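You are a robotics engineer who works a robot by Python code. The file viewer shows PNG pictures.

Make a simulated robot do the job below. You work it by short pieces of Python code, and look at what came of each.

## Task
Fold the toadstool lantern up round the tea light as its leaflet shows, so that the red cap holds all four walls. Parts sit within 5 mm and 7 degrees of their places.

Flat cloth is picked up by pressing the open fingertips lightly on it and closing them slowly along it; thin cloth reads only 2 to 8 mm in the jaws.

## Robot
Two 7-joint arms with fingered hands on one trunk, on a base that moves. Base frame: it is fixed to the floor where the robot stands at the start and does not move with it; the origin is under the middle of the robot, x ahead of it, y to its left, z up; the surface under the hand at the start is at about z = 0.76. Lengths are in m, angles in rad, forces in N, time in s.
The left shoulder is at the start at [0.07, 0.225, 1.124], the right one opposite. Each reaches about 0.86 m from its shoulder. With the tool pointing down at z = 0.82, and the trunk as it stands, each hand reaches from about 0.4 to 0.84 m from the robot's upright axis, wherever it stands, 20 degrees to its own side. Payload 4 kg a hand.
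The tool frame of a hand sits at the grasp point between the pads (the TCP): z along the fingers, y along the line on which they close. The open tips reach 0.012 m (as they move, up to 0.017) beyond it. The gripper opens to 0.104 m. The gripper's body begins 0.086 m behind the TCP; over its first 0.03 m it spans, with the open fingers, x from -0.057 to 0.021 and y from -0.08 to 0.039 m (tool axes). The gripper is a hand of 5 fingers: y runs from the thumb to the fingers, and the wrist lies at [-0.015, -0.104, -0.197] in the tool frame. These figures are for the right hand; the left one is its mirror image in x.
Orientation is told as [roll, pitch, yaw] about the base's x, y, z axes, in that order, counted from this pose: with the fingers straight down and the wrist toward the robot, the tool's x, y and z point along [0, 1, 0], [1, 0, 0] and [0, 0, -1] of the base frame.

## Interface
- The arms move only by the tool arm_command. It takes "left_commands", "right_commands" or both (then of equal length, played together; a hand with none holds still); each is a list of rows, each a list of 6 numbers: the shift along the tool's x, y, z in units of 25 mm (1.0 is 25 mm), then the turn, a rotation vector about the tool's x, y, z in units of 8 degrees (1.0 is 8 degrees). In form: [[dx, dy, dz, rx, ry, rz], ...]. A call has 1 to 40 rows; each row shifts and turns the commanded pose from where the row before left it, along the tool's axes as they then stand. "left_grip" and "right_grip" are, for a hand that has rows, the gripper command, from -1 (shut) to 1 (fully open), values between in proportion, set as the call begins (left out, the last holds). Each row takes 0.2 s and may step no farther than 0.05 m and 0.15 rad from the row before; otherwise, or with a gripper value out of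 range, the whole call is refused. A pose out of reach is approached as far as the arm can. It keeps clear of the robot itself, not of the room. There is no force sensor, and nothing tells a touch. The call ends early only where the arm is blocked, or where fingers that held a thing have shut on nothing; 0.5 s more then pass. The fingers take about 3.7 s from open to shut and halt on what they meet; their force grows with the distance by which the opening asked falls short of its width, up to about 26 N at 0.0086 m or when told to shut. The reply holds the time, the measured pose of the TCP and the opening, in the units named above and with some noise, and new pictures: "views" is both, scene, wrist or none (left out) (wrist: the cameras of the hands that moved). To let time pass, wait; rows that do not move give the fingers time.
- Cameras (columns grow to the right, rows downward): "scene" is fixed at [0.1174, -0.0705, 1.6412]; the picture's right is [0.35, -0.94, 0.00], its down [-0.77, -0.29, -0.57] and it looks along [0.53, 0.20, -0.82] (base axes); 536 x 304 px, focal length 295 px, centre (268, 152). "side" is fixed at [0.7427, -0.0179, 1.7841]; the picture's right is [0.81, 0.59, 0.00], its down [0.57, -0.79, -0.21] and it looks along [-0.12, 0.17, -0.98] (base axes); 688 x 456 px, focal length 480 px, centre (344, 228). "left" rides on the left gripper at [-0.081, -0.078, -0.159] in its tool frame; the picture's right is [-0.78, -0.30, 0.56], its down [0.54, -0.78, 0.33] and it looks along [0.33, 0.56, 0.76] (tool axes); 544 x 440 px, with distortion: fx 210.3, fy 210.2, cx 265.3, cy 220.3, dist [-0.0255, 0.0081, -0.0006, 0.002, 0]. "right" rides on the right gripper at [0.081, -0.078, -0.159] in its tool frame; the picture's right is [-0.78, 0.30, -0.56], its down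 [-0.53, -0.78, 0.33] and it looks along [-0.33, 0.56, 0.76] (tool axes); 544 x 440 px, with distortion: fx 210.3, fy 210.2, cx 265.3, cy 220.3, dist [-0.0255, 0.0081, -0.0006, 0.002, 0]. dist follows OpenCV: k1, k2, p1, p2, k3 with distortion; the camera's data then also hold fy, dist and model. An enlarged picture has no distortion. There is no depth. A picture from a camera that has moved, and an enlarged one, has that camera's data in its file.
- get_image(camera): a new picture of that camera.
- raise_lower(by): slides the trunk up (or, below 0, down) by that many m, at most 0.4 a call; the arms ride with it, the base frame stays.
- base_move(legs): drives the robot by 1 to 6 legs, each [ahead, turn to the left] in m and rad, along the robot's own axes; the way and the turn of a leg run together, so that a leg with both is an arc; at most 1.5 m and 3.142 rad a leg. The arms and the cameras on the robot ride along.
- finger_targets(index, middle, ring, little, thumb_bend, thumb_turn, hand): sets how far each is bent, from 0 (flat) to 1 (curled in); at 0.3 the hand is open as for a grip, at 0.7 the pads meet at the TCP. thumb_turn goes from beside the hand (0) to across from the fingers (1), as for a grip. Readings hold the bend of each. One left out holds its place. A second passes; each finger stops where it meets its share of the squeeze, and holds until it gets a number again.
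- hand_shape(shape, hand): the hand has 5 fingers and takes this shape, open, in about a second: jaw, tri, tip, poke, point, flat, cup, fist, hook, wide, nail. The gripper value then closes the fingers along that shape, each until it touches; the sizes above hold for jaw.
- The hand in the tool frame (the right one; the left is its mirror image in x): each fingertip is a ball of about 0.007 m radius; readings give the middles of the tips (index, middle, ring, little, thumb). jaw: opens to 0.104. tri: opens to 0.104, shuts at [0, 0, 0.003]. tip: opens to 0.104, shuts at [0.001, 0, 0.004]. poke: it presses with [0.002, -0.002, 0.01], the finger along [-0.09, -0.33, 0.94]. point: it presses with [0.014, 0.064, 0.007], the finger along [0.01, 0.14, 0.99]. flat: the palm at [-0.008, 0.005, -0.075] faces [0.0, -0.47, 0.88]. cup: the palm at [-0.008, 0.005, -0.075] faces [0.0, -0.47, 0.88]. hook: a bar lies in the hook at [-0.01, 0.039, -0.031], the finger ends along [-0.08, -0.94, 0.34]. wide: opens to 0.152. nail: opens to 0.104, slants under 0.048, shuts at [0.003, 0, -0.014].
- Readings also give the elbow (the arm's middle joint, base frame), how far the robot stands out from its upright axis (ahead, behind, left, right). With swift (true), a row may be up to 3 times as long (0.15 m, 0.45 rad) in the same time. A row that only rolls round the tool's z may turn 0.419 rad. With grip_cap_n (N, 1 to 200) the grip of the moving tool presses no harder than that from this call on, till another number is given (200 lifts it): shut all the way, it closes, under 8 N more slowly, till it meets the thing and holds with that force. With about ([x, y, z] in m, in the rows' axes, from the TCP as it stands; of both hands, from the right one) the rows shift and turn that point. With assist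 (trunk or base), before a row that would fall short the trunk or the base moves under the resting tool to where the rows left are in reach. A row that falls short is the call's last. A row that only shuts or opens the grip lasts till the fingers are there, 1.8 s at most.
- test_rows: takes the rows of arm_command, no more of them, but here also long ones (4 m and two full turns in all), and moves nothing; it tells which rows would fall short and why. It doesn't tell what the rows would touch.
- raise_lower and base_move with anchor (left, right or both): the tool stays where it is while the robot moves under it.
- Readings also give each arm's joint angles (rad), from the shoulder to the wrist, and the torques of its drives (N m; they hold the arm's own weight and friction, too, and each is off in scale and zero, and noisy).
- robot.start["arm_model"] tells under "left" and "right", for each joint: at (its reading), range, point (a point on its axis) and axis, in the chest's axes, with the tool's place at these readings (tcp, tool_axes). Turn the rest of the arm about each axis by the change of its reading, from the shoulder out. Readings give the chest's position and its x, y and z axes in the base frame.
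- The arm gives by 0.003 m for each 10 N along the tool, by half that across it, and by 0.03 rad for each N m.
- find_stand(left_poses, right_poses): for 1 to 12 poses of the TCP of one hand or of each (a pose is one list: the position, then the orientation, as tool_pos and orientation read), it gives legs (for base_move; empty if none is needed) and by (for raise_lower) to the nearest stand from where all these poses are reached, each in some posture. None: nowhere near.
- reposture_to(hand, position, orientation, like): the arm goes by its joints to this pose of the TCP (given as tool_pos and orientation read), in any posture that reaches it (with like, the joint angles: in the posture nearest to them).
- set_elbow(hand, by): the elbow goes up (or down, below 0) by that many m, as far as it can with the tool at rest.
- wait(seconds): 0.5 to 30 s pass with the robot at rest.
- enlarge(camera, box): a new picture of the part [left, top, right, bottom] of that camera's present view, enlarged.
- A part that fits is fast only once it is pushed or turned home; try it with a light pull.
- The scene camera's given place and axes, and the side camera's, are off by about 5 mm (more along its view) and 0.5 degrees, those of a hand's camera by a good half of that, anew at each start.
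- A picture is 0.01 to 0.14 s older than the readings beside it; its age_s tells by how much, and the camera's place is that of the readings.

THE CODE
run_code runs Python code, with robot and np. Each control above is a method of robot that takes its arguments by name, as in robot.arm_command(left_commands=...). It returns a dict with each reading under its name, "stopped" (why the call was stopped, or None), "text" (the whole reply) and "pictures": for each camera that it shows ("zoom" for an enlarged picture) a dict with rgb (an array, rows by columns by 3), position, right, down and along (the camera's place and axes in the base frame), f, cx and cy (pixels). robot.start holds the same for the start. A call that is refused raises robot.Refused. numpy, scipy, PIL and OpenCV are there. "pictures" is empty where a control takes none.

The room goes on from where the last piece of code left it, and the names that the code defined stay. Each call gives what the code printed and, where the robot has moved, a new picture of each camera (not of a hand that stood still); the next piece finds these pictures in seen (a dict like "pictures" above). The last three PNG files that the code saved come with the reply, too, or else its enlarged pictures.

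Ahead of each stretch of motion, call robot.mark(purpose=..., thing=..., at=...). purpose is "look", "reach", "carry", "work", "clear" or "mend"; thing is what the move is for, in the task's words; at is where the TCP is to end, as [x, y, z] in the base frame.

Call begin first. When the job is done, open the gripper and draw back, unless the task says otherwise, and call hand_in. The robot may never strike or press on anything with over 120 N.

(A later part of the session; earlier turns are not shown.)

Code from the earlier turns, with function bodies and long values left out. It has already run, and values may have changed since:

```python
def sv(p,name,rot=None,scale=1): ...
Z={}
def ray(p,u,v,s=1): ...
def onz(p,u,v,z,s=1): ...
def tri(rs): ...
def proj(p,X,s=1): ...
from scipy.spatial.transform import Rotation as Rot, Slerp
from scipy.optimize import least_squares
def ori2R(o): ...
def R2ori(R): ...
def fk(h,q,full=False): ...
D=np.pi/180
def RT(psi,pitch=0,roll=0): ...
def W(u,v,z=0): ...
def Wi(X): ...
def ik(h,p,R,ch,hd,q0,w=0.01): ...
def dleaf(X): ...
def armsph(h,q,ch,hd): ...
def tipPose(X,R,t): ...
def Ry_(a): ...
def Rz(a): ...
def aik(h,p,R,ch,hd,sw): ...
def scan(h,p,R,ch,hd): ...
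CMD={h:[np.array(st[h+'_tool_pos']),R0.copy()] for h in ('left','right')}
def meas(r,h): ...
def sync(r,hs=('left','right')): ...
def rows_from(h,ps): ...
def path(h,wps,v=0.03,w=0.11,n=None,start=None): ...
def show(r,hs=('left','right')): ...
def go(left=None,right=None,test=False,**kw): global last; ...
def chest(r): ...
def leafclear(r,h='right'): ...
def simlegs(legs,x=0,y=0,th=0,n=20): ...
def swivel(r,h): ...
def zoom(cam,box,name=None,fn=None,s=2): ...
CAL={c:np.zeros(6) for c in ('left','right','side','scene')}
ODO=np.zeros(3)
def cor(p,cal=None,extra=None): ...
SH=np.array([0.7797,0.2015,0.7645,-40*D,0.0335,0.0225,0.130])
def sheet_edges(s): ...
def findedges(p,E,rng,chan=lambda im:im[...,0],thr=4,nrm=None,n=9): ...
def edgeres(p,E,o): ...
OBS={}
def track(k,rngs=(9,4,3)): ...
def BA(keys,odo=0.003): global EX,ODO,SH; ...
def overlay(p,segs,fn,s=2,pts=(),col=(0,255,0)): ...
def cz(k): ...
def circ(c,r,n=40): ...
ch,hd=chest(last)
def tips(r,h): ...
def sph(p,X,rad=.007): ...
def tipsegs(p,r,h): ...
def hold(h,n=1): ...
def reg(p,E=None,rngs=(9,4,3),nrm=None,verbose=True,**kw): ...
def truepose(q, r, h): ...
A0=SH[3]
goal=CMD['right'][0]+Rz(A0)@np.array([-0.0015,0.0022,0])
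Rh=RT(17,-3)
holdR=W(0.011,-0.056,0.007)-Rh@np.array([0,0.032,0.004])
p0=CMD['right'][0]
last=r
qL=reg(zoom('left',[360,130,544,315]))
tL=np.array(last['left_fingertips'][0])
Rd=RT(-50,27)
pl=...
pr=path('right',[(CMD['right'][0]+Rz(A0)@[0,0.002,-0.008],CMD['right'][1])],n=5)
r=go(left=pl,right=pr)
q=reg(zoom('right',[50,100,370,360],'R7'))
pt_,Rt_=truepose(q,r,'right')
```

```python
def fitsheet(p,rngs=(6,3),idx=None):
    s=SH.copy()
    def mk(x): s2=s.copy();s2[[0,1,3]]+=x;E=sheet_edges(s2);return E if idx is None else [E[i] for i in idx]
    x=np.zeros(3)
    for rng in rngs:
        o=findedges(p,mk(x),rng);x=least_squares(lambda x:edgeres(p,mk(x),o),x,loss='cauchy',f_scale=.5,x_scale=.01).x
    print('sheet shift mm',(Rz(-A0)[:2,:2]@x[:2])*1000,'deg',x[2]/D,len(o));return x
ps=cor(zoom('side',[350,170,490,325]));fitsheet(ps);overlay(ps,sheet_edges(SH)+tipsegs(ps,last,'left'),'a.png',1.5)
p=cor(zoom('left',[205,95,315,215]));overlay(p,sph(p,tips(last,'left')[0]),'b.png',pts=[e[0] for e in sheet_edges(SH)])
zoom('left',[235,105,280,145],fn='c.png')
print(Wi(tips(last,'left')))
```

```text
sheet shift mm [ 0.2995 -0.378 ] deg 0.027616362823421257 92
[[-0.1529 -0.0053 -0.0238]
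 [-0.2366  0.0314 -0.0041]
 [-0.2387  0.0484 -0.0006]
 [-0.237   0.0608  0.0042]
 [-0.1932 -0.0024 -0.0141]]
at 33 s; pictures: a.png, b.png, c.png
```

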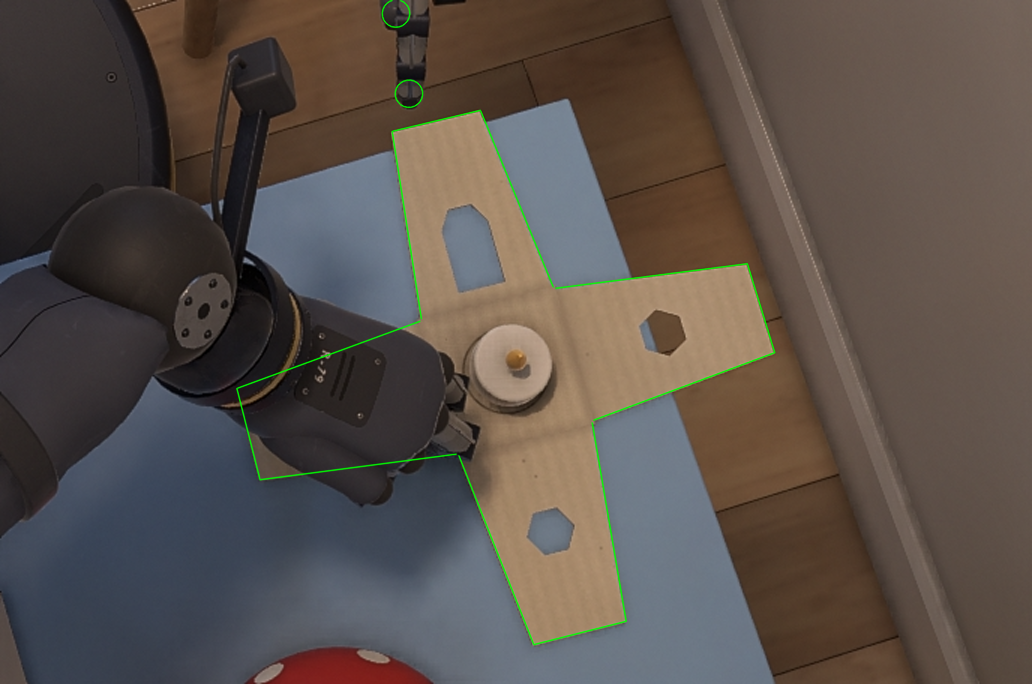

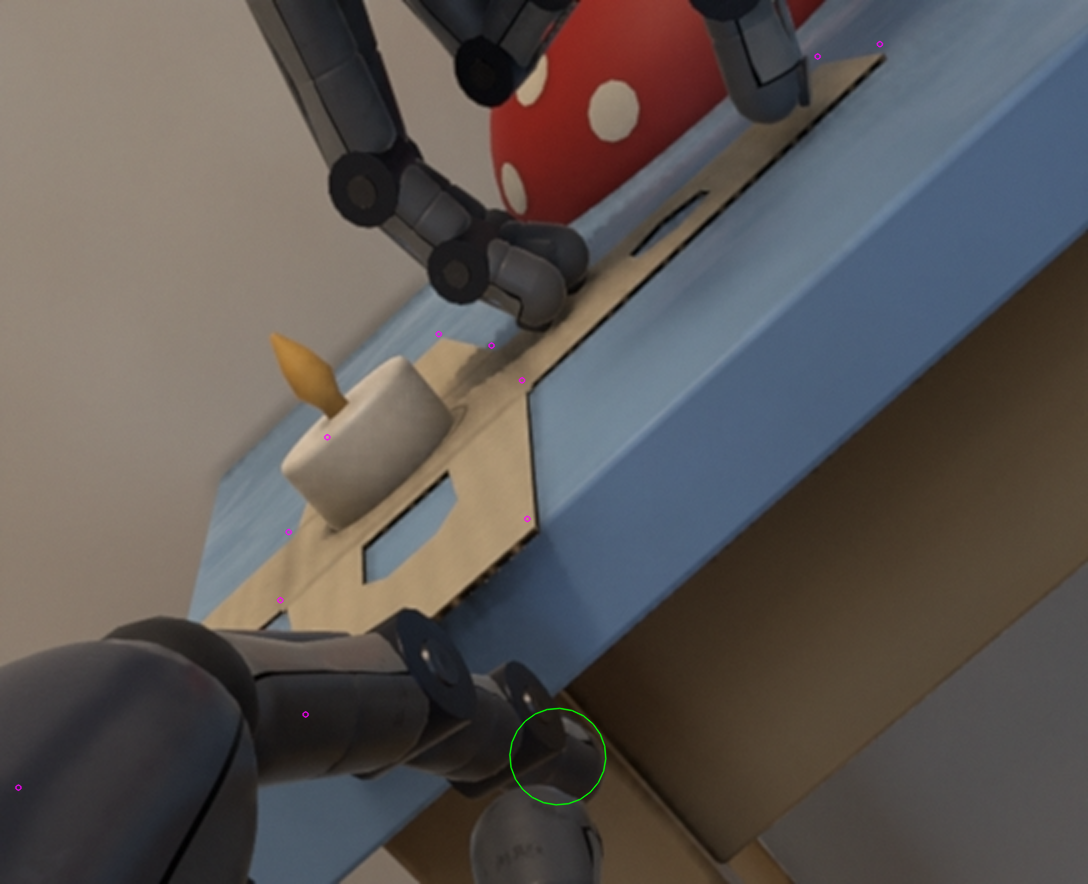

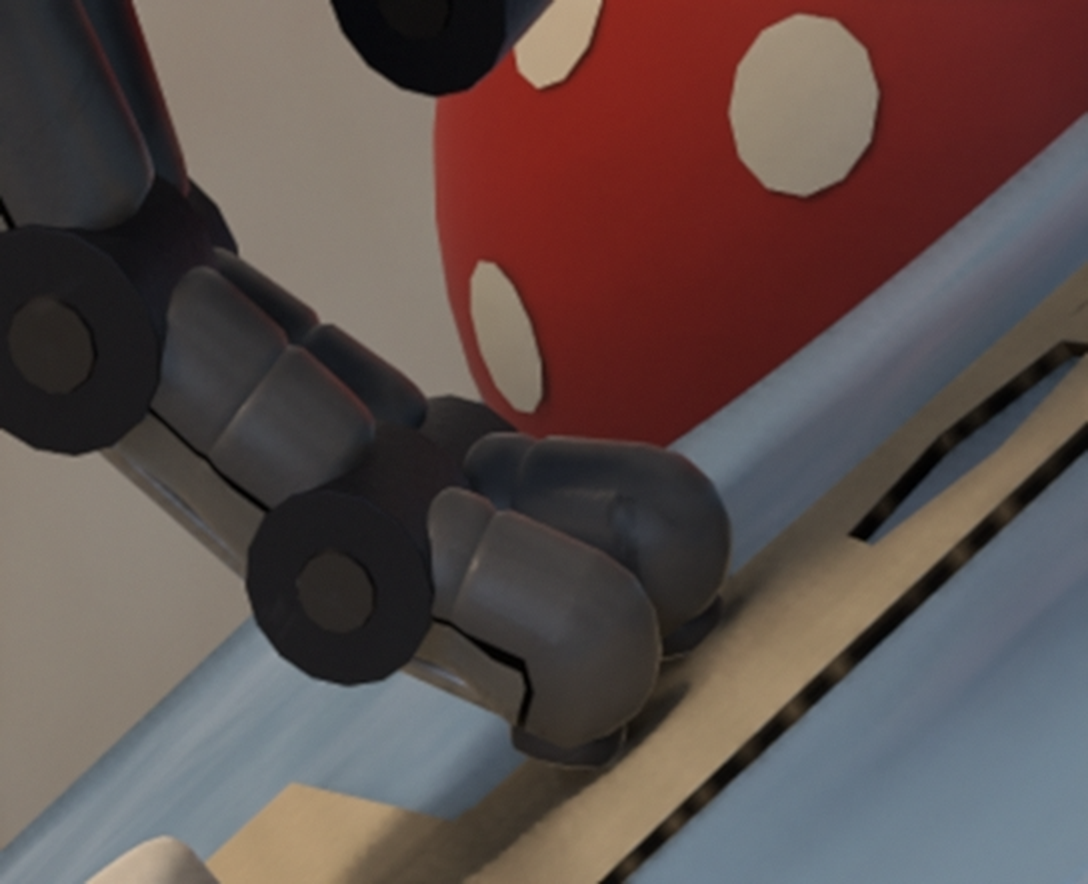

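```python
q=reg(zoom('left',[205,95,315,215],'L5'),rngs=(9,4,2));OBS['L5']=q['obs'];overlay(q,sheet_edges(SH),'a.png')
keys=['sheet','L','R','S','R2','R3','L3','R4','L4','R5','R6','R7','L5']
import re
def BA(keys,odo=0.0005,sp=.001,sr=.0015):
    global SH,ODO,EX
    cams=list(CAL)
    def un(x): return x[:7],{c:x[7+6*i:13+6*i] for i,c in enumerate(cams)},x[31:34],x[34:].reshape(-1,6)
    def f(x):
        s,cal,od,ex=un(x);rs=[]
        for k,e in zip(keys,ex):
            p=Z[k];hand=p['cam'] in('left','right');s2=s.copy()
            if not(hand and p['moved']): s2[[0,1,3]]+=od
            rs+=[edgeres(cor(p,cal,e),sheet_edges(s2),OBS[k])/0.8,e[:3]/(sp if hand else 1e-5),e[3:]/(sr if hand else 1e-5)]
        for c in cams: m=.55 if c in('left','right') else 1; rs+=[cal[c][:3]/(.004*m),cal[c][3:]/(.006*m)]
        return np.concatenate(rs+[od/odo])
    x0=np.r_[SH,np.concatenate([CAL[c] for c in cams]),ODO,np.zeros(6*len(keys))]
    s=least_squares(f,x0,x_scale=.001);SH,cal,ODO,EX=un(s.x);CAL.update(cal);sd_=np.sqrt(np.diag(np.linalg.inv(s.jac.T@s.jac)))
    print('sheet',SH,SH[3]/D,'+-',sd_[:7],'odo',ODO,'cost',s.cost)
    for c in cams: print(c,CAL[c])
BA(keys);print((EX*1000).round(1));C=SH[:3].copy();A0=SH[3]
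q=reg(Z['L5'],rngs=(5,3,2));pt_,Rt_=truepose(q,last,'left');tL=np.array(last['left_fingertips'][0]);print(Wi(pt_+Rt_@tL),Wi(tips(last,'left')[0]))
qR=reg(Z['R7']);pt_,Rt_=truepose(qR,last,'right');print(Wi(pt_+np.array(last['right_fingertips'])@Rt_.T)[:2])
ps=reg(zoom('side',[350,170,490,325]))
x,e=tri([ray(ps,409,93,1.5),ray(qR,55,287,2),ray(q,556,755,2)]);print(Wi(x),e)
for uv in [(218,340),(216,140)]: print('table edge',Wi(onz(qR,*uv,C[2]-.0015,2)))
```

```text
reg left 53 51 0.2 [-0.0015 -0.0011 -0.0008 -0.0004  0.0018 -0.0026]
sheet [ 0.785   0.2044  0.7607 -0.7062  0.0337  0.0229  0.13  ] -40.46259841694026 +- [0.001  0.0011 0.0014 0.0016 0.0001 0.0001 0.0002] odo [ 0.0001 -0.0001 -0.    ] cost 28.070928627068938
left [-0.0003  0.0009 -0.0022 -0.0009 -0.0028 -0.0014]
right [-0.0024 -0.0019  0.0025  0.0023 -0.0019  0.0014]
side [ 0.0006 -0.0001 -0.0012 -0.0019  0.0053  0.0032]
scene [ 0.0014  0.0006 -0.0006  0.0013 -0.0003  0.0029]
[[ 0.  -0.  -0.  -0.   0.   0. ]
 [ 0.2  0.6 -0.8 -0.4 -0.5  0.2]
 [ 0.2 -0.8 -0.2  0.8  0.4  0.6]
 [ 0.   0.  -0.   0.  -0.   0. ]
 [-0.7  0.2  0.1 -0.1 -0.8 -0.3]
 [ 0.1 -0.4  0.1  0.8 -0.  -0.7]
 [ 0.3  0.1  0.3  0.3 -0.1  0.5]
 [-0.1  1.7 -0.5 -1.   0.1  0.2]
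 [ 0.2 -0.   0.2  0.   0.   0.3]
 [ 0.1 -1.1  0.2  0.4  0.3 -0.2]
 [ 0.5  0.4 -0.3 -0.1  0.2  0.1]
 [-0.8 -0.3  1.1 -0.3 -0.5  0.6]
 [-0.7 -0.5 -0.1 -0.1  0.  -1.2]]
reg left 53 51 0.19 [-0.0007 -0.0006 -0.0001 -0.0004  0.0001 -0.0018]
[-0.1542 -0.0041 -0.0222] [-0.1545 -0.0044 -0.023 ]
reg right 70 66 0.1 [-0.0006 -0.0003  0.0011 -0.0003 -0.0011  0.0011]
[[ 0.0033 -0.0468  0.0068]
 [ 0.0189 -0.056   0.0066]]
reg side 91 87 0.14 [-0.0003 -0.0004  0.0004 -0.0002  0.0003  0.0005]
[-0.1529 -0.0053 -0.0218] [np.float64(0.3), np.float64(0.3), np.float64(0.1)]
table edge [-0.122  -0.0237 -0.0015]
table edge [-0.1244  0.0265 -0.0015]
at 33 s; pictures: a.png
```

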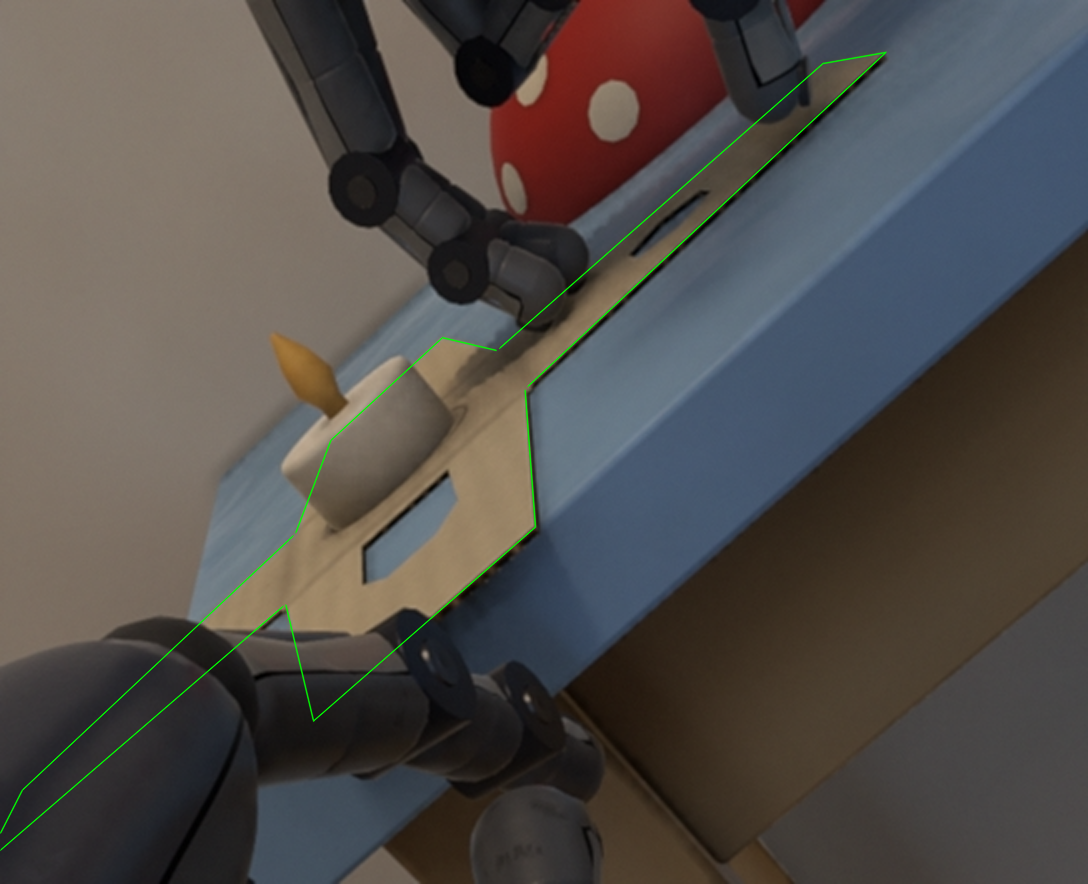

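```python
HG=0.0345;LW=0.0955
WALL=dict(back=0,left=90,door=180,right=270)
def WP(w,rad,lat,z): 
    return C+Rz(A0+WALL[w]*D)@np.array([rad,lat,z])
def arcpt(th,al,d,off=0.0085):
    be=max(th,al)*D;th=th*D
    return HG+LW*np.cos(th)-d*np.cos(be)+off*np.sin(be), LW*np.sin(th)-d*np.sin(be)-off*np.cos(be)
def wall_edges(w,th):
    f=lambda s,l:WP(w,HG+s*np.cos(th*D),l,s*np.sin(th*D))
    return [(f(0,-SH[4]),f(LW,-SH[5])),(f(LW,-SH[5]),f(LW,SH[5])),(f(LW,SH[5]),f(0,SH[4]))]
def wallangle(p,w,uv,side,s=2):
    ths=np.arange(-5,140,.25);e=[np.linalg.norm(proj(p,wall_edges(w,t)[1][0 if side<0 else 1],s)-uv) for t in ths];i=np.argmin(e);return ths[i],round(e[i],1)
CMD['left']=list(truepose(q,last,'left'));CMD['left'][1]=Rot.from_matrix(CMD['left'][1]).as_matrix()
CMD['left'][0]=CMD['left'][0]+Rz(A0)@[0.001,0,0]
wps=[tipPose(WP('door',.140,.006,-.020),RT(-50,37),tL),tipPose(WP('door',.1328,.006,-.014),RT(-50,40),tL)]
for th in [0,10,20,30,40,50,60,70,80,90,100,108,117]:
    pit=np.interp(th,[40,117],[40,30]);d=np.interp(th,[10,55],[.0045,.013]);a,z=arcpt(th,82-pit,d)
    wps.append(tipPose(WP('door',a,np.interp(th,[0,90],[.006,0]),z),RT(-50,pit),tL))
pl=path('left',wps,v=0.012,w=0.08);go(left=pl,test=True)
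robot.mark(purpose='work',thing='door wall',at=pl[-1][0].tolist())
r=go(left=pl)
flatE=lambda ws:sum([wall_edges(w,0) for w in ws],[])
qR=reg(zoom('right',[120,60,420,320]),flatE(['left','right','back']));overlay(qR,flatE(['left','right','back'])+wall_edges('door',117),'a.png')
```

```text
24 rows: every row is in reach
left fingertips at the last pose, as now bent (base frame): [[0.782, 0.207, 0.838], [0.742, 0.29, 0.853], [0.751, 0.304, 0.856], [0.76, 0.313, 0.86], [0.753, 0.236, 0.845]]
t 38.6 stopped None chest [0.3, 0.1428, 1.274]
left pos [0.7574 0.2581 0.8059] err mm [ 0.1 -0.1 -0.8] rot err deg [ 0.25  0.21 -0.19] w 0.096 point bend [0.29, 1.0, 1.0, 1.0, 0.98, 0.87]
   q [0.073, 0.967, -0.867, 1.794, 0.677, 0.049, 0.037] tq [6.92, 8.15, 4.92, 5.31, 0.07, 0.97, 0.02] elbow [0.4638, 0.6125, 1.0777]
   tips [[-0.0141, 0.0628, 0.0], [0.0082, -0.0072, -0.0578], [0.0247, -0.01, -0.0631], [0.0371, -0.0082, -0.0676], [-0.0179, 0.0313, -0.0269]]
reg right 28 24 0.15 [ 0.0034  0.0022 -0.0013  0.0102 -0.0192  0.0056]
at 39 s; pictures: scene, left, side, a.png
```

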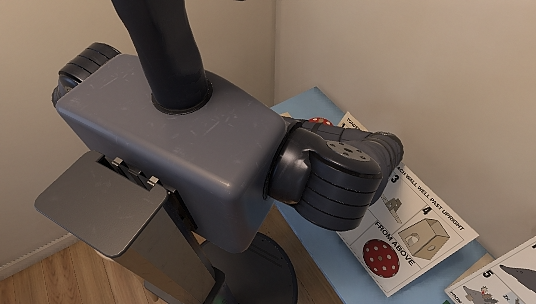

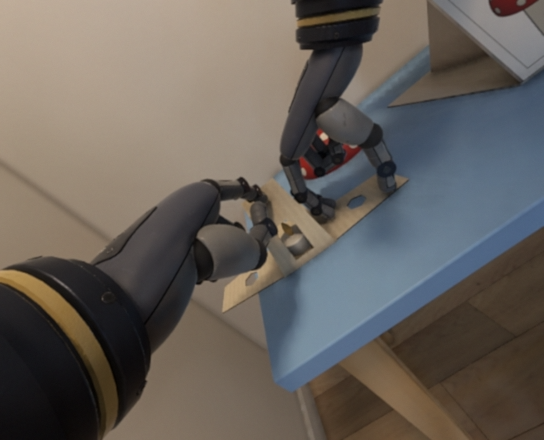

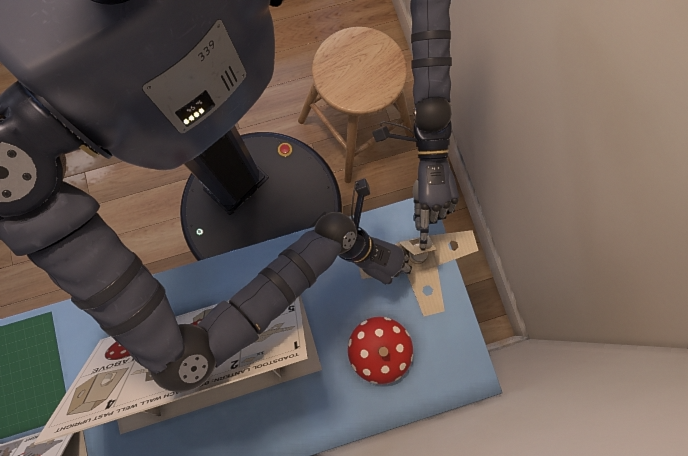

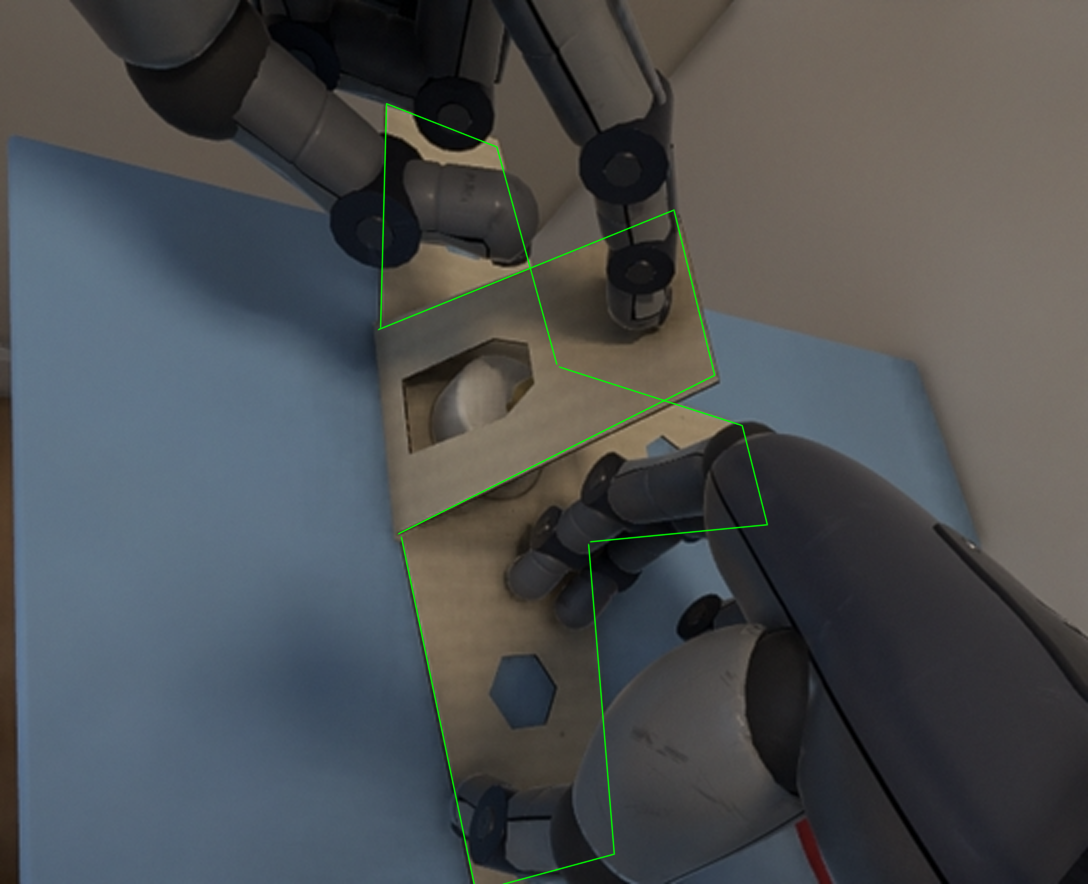

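```python
exR=EX[keys.index('R7')]
print(wallangle(cor(qR['raw'],extra=exR),'door',(719,382),1))
wps=[tipPose(WP('door',.035,0,.085),RT(-50,28),tL),tipPose(WP('door',.070,-.008,.092),RT(-52,24),tL)]
pl=path('left',wps,v=0.014)
robot.mark(purpose='clear',thing='door wall',at=pl[-1][0].tolist())
r=go(left=pl)
qR=cor(zoom('right',[120,60,420,320]),extra=exR);overlay(qR,flatE(['left','right','back']),'a.png',pts=[wall_edges('door',t)[1][1] for t in range(60,121,10)])
ps=cor(zoom('side',[370,200,490,325]));overlay(ps,flatE(['left','right','back']),'b.png',1.5)
```

```text
(np.float64(117.25), np.float64(5.9))
t 40.7 stopped None chest [0.3001, 0.1425, 1.2739]
left pos [0.712  0.3096 0.8255] err mm [-0.7 -0.2 -1.7] rot err deg [ 0.44  0.08 -0.22] w 0.096 point bend [0.29, 1.0, 1.0, 1.0, 0.98, 0.87]
   q [-0.075, 1.183, -0.784, 1.96, 0.705, 0.024, 0.063] tq [5.54, 10.05, 5.18, 4.09, -0.05, 1.09, 0.02] elbow [0.4476, 0.652, 1.1369]
   tips [[-0.0141, 0.0628, 0.0], [0.0082, -0.0072, -0.0578], [0.0247, -0.01, -0.0631], [0.0371, -0.0082, -0.0676], [-0.0179, 0.0313, -0.0269]]
at 41 s; pictures: scene, left, side, a.png, b.png
```

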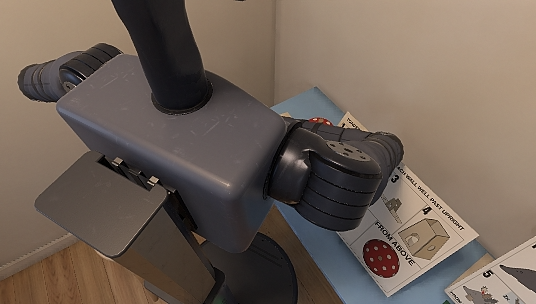

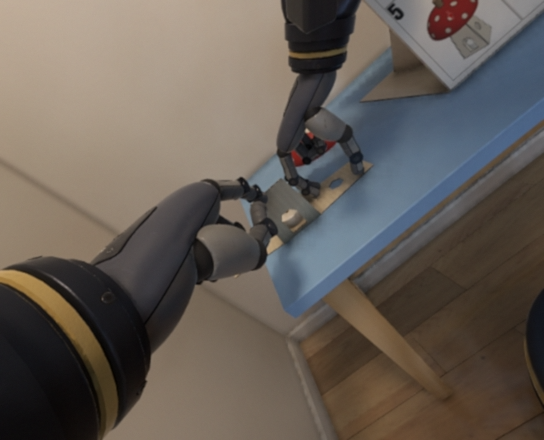

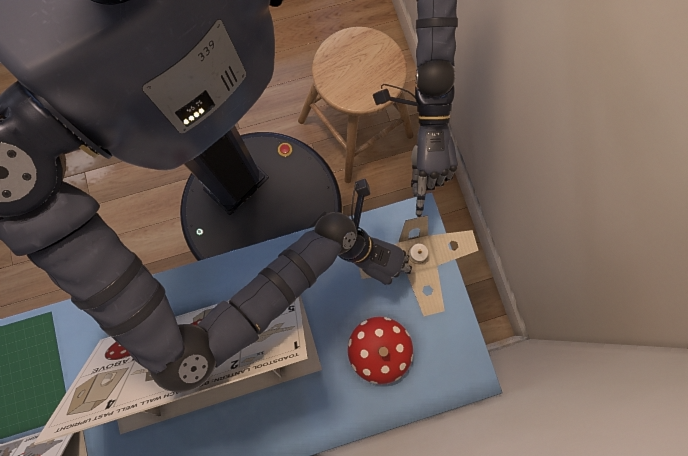

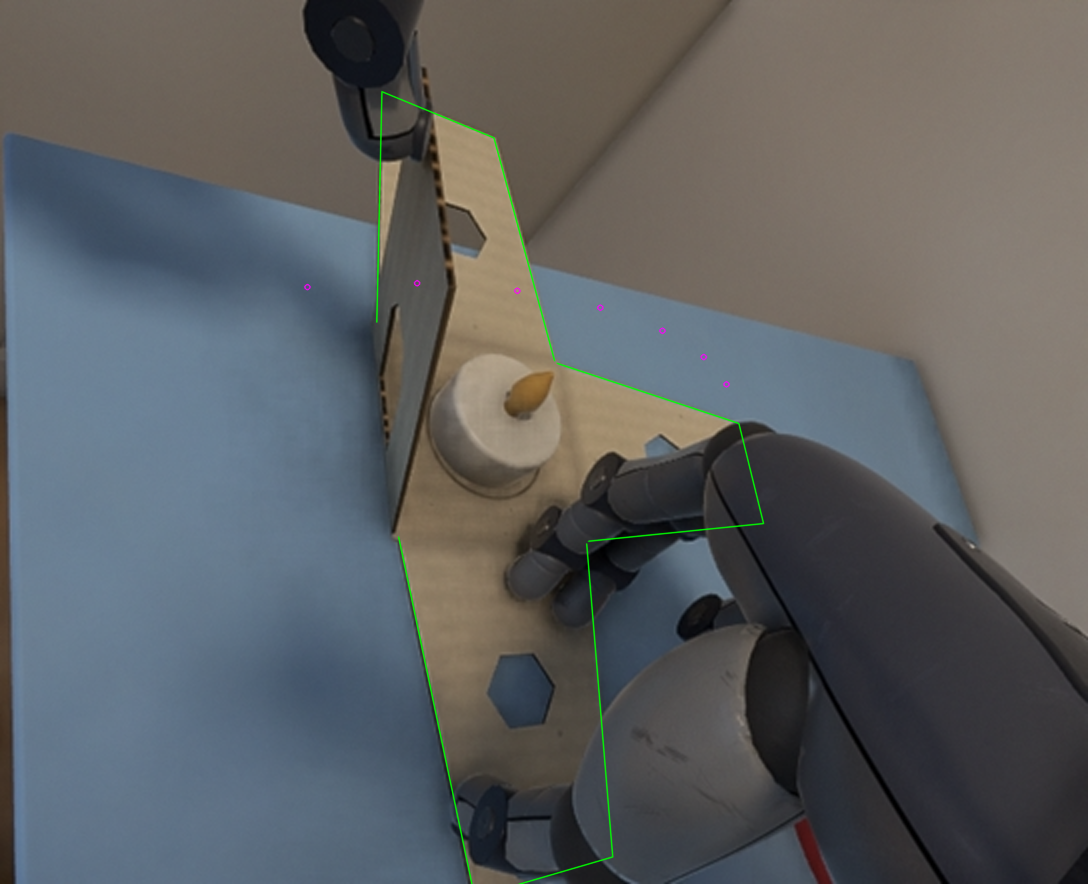

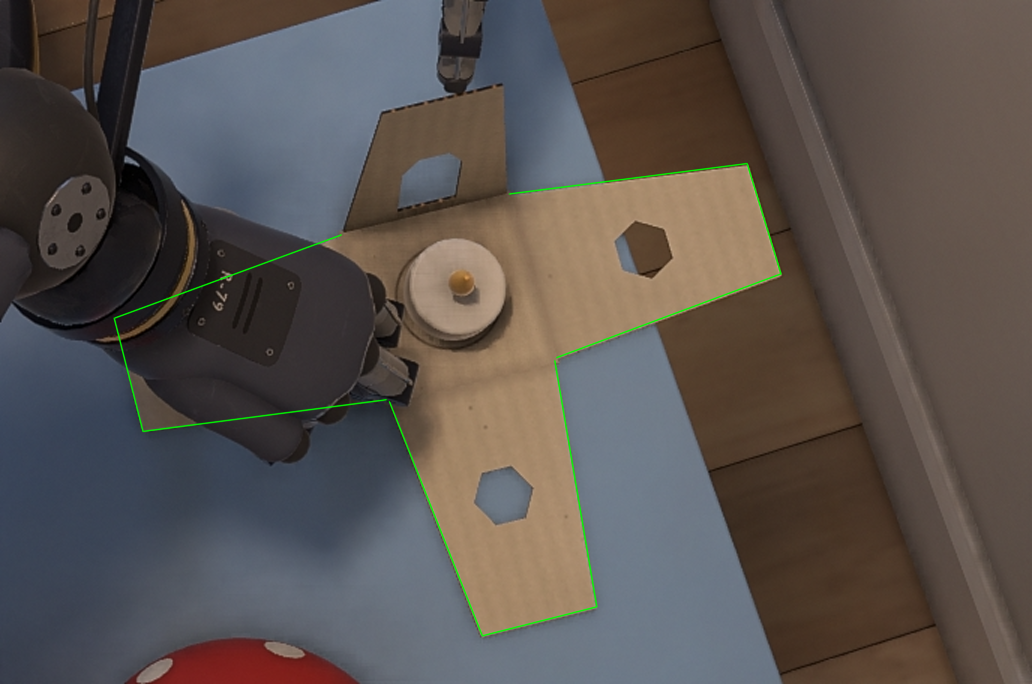

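```python
print(wallangle(qR,'door',(454,288),1))
pl=path('left',[tipPose(WP('door',.095,-.004,.075),RT(-50,30),tL)],v=0.014)
robot.mark(purpose='clear',thing='door wall',at=pl[-1][0].tolist())
r=go(left=pl)
qR=cor(zoom('right',[120,60,420,320]),extra=exR);overlay(qR,flatE(['left','right','back']),'a.png',pts=[wall_edges('door',t)[1][1] for t in range(50,121,10)])
```

```text
(np.float64(73.5), np.float64(3.3))
t 42.1 stopped None chest [0.2999, 0.1428, 1.274]
left pos [0.6921 0.3216 0.8042] err mm [ 0.9  1.7 -0.1] rot err deg [ 0.19 -0.17 -0.05] w 0.096 point bend [0.29, 1.0, 1.0, 1.0, 0.98, 0.87]
   q [-0.244, 1.126, -0.714, 1.871, 0.681, 0.239, -0.005] tq [3.76, 9.29, 3.88, 4.53, 0.0, 1.09, 0.02] elbow [0.4202, 0.649, 1.1196]
   tips [[-0.0141, 0.0628, 0.0], [0.0082, -0.0072, -0.0578], [0.0247, -0.01, -0.0631], [0.0371, -0.0082, -0.0676], [-0.0179, 0.0313, -0.0269]]
at 42 s; pictures: scene, left, side, a.png
```

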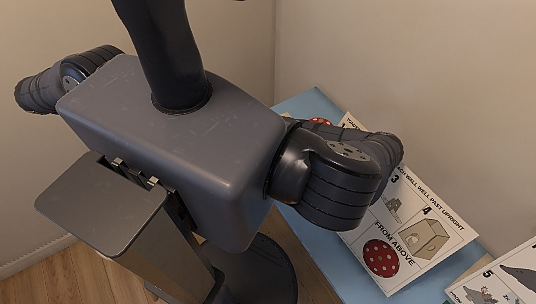

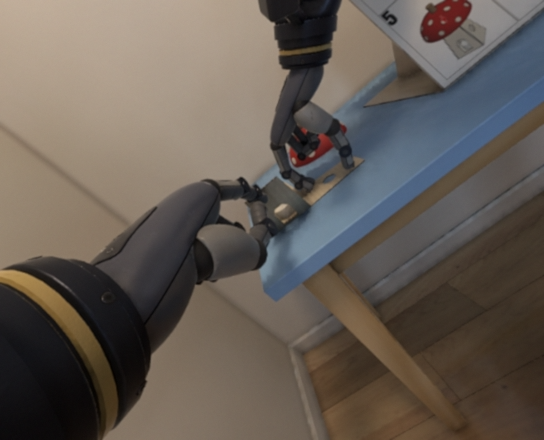

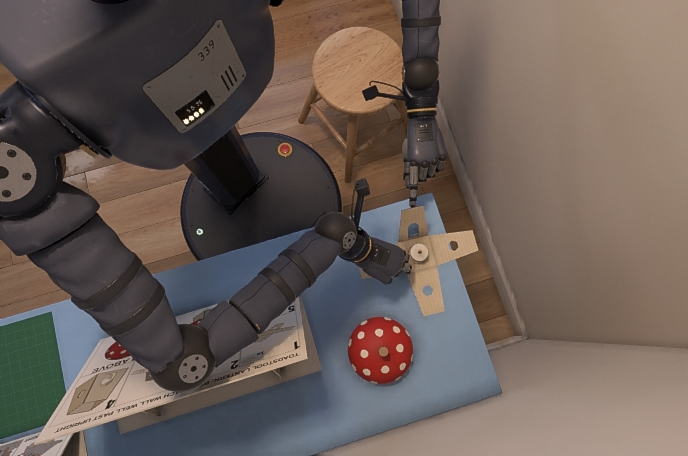

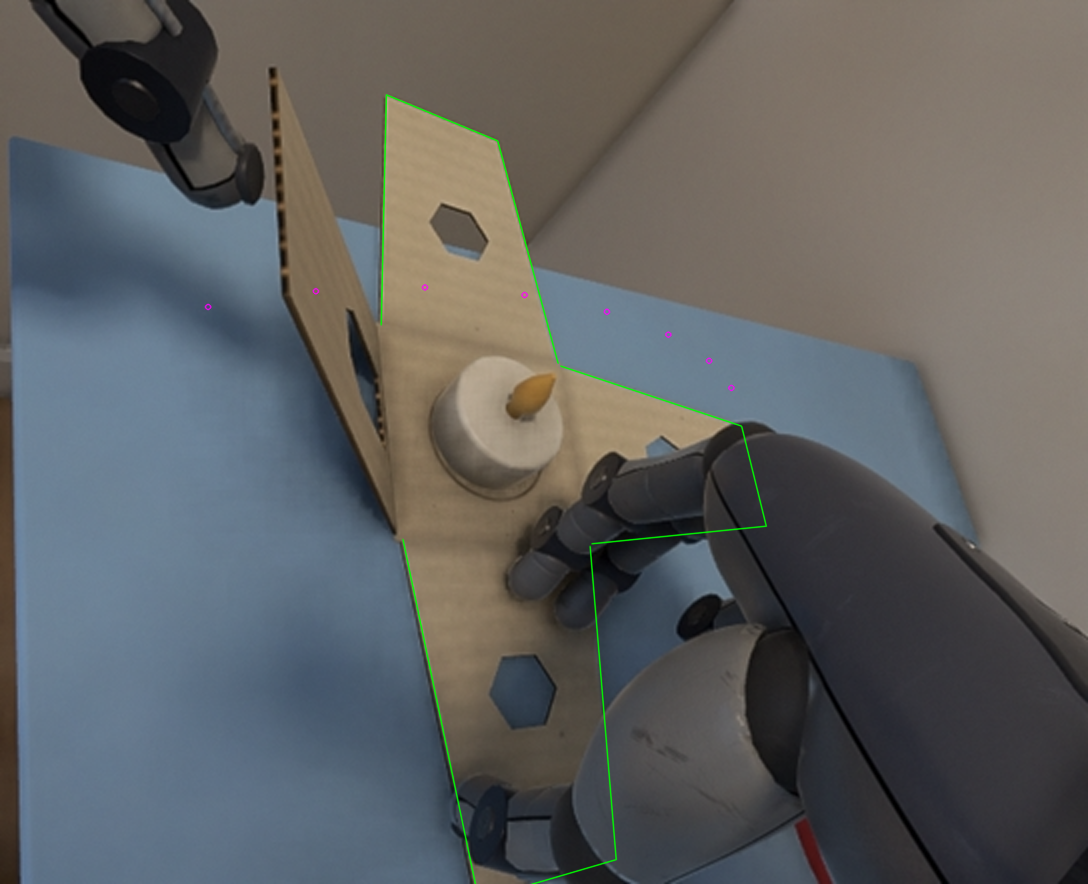

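```python
print(wallangle(qR,'door',(289,295),1))
print('tea',Wi(onz(ps,457,287,C[2]+.0155,1.5)),'flame',Wi(tri([ray(ps,465,281,1.5),ray(qR,553,375,2)])[0]))
wps=[]
for th in [65,80,95,110,120,127]:
    pit=np.interp(th,[60,127],[30,24]);a,z=arcpt(th,50,.013)
    wps.append(tipPose(WP('door',a,-.002,z),RT(-50,pit),tL))
pl=path('left',wps,v=0.014,w=0.08)
robot.mark(purpose='work',thing='door wall',at=pl[-1][0].tolist())
r=go(left=pl)
qR=cor(zoom('right',[200,120,340,240]),extra=exR);overlay(qR,wall_edges('door',127),'a.png',pts=[wall_edges('door',t)[1][1] for t in range(110,141,10)])
zoom('left',[250,180,340,270],fn='b.png')
```

```text
(np.float64(57.5), np.float64(1.1))
tea [-0.001   0.0012  0.0155] flame [-0.0006  0.0015  0.0375]
t 44.7 stopped None chest [0.2998, 0.1425, 1.274]
left pos [0.7671 0.2536 0.8083] err mm [0.5 0.  2.1] rot err deg [ 0.27 -0.25 -0.31] w 0.096 point bend [0.29, 1.0, 1.0, 1.0, 0.98, 0.87]
   q [0.133, 0.948, -0.864, 1.815, 0.703, -0.126, 0.028] tq [7.12, 7.83, 5.02, 4.51, 0.12, 1.06, 0.01] elbow [0.4762, 0.6077, 1.0741]
   tips [[-0.0141, 0.0628, 0.0], [0.0082, -0.0072, -0.0578], [0.0247, -0.01, -0.0631], [0.0371, -0.0082, -0.0676], [-0.0179, 0.0313, -0.0269]]
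at 45 s; pictures: scene, left, side, a.png, b.png
```

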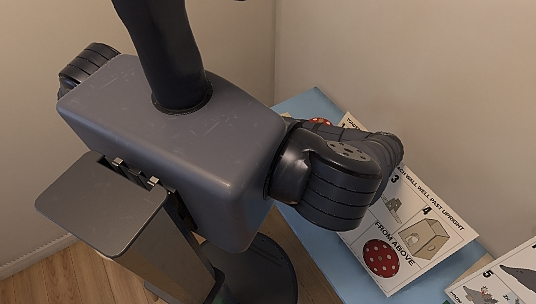

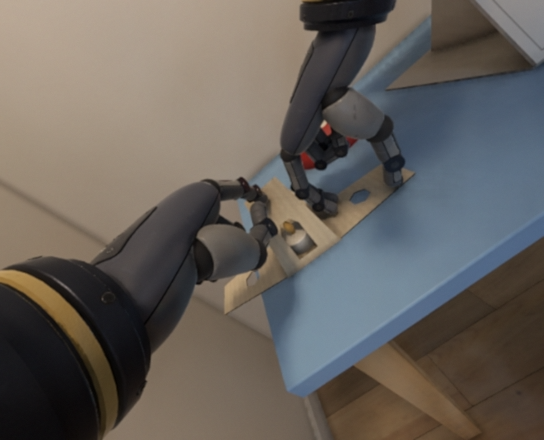

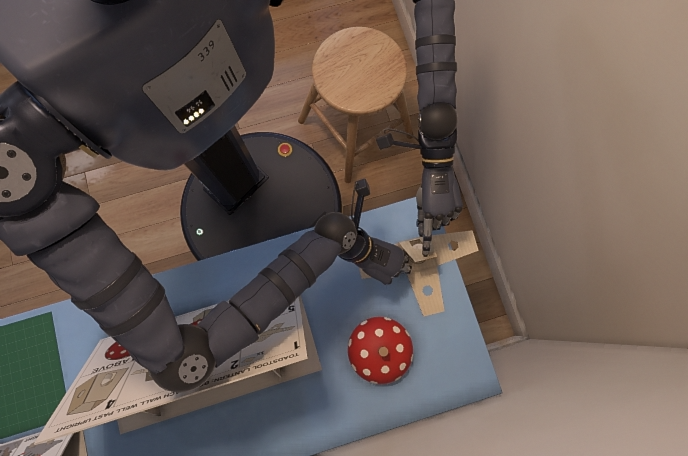

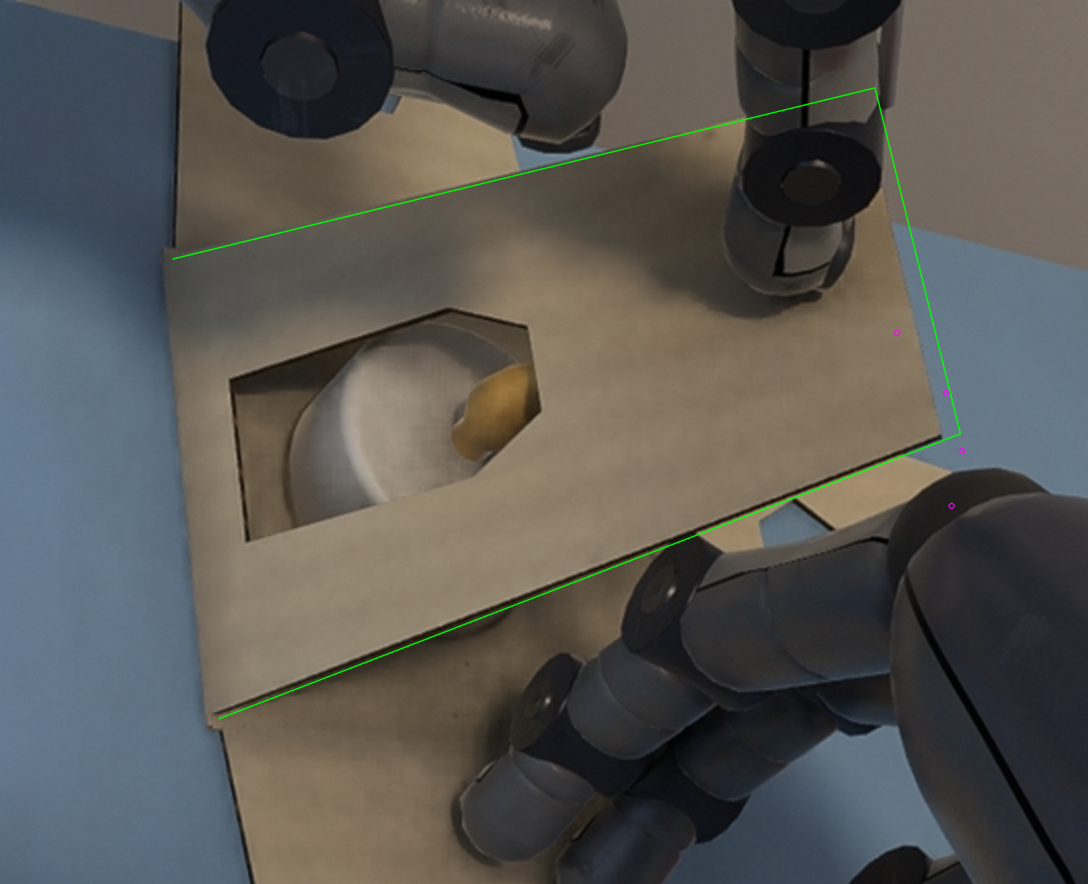

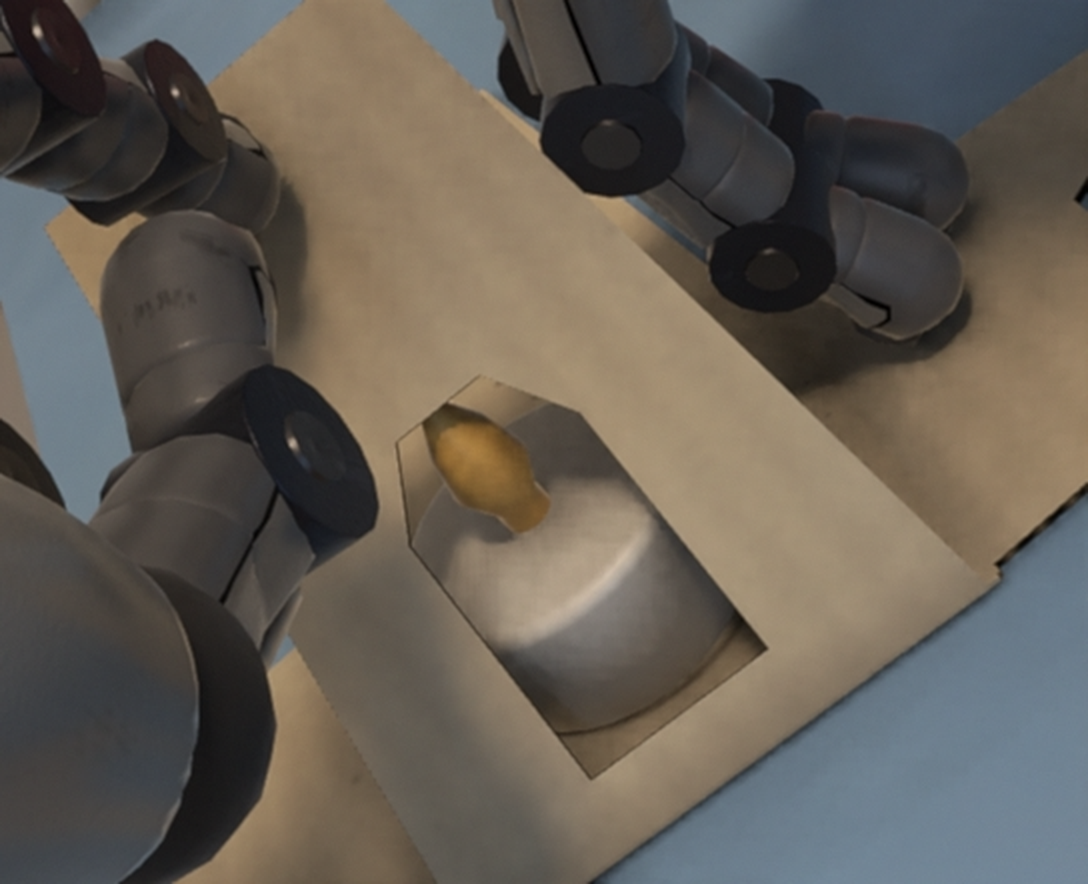

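```python
a,z=arcpt(130,50,.013)
pl=path('left',[tipPose(WP('door',a,-.002,z),RT(-50,24),tL)],n=2)
robot.mark(purpose='work',thing='door wall',at=pl[-1][0].tolist())
r=go(left=pl+[pl[-1]]*12)
print(Wi(tips(r,'left')[0]))
qR=cor(zoom('right',[200,120,340,240]),extra=exR);overlay(qR,wall_edges('door',130),'b.png',pts=[wall_edges('door',t)[1][1] for t in range(110,141,10)])
wps=[]
for th in [120,100,80,62]:
    pit=np.interp(th,[60,127],[28,24]);a,z=arcpt(th,50,.006)
    wps.append(tipPose(WP('door',a,-.002,z),RT(-50,pit),tL))
pl=path('left',wps,v=0.016,w=0.08)
robot.mark(purpose='clear',thing='door wall',at=pl[-1][0].tolist())
r=go(left=pl)
qR=cor(zoom('right',[120,60,420,320]),extra=exR);overlay(qR,flatE(['left','right','back']),'a.png',pts=[wall_edges('door',t)[1][1] for t in range(50,121,10)])
```

```text
t 47.5 stopped None chest [0.2999, 0.1427, 1.274]
left pos [0.7696 0.2509 0.8034] err mm [ 0.2 -0.3 -0.4] rot err deg [ 0.1  -0.4  -0.31] w 0.096 point bend [0.29, 1.0, 1.0, 1.0, 0.98, 0.87]
   q [0.141, 0.937, -0.871, 1.803, 0.703, -0.124, 0.026] tq [7.74, 7.63, 5.34, 4.89, 0.03, 0.98, 0.01] elbow [0.4794, 0.6011, 1.0711]
   tips [[-0.0141, 0.0628, 0.0], [0.0082, -0.0072, -0.0578], [0.0247, -0.01, -0.0631], [0.0371, -0.0082, -0.0676], [-0.0179, 0.0313, -0.0269]]
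[0.0121 0.0015 0.0683]
t 49.9 stopped None chest [0.2999, 0.1427, 1.274]
left pos [0.6972 0.3112 0.8056] err mm [-0.3 -0.9 -0.8] rot err deg [ 0.31 -0.14 -0.09] w 0.096 point bend [0.29, 1.0, 1.0, 1.0, 0.98, 0.87]
   q [-0.239, 1.101, -0.679, 1.899, 0.639, 0.138, 0.031] tq [3.54, 8.5, 4.91, 4.33, -0.02, 1.08, 0.03] elbow [0.4184, 0.6414, 1.1132]
   tips [[-0.0141, 0.0628, 0.0], [0.0082, -0.0072, -0.0578], [0.0247, -0.01, -0.0631], [0.0371, -0.0082, -0.0676], [-0.0179, 0.0313, -0.0269]]
at 50 s; pictures: scene, left, side, b.png, a.png
```

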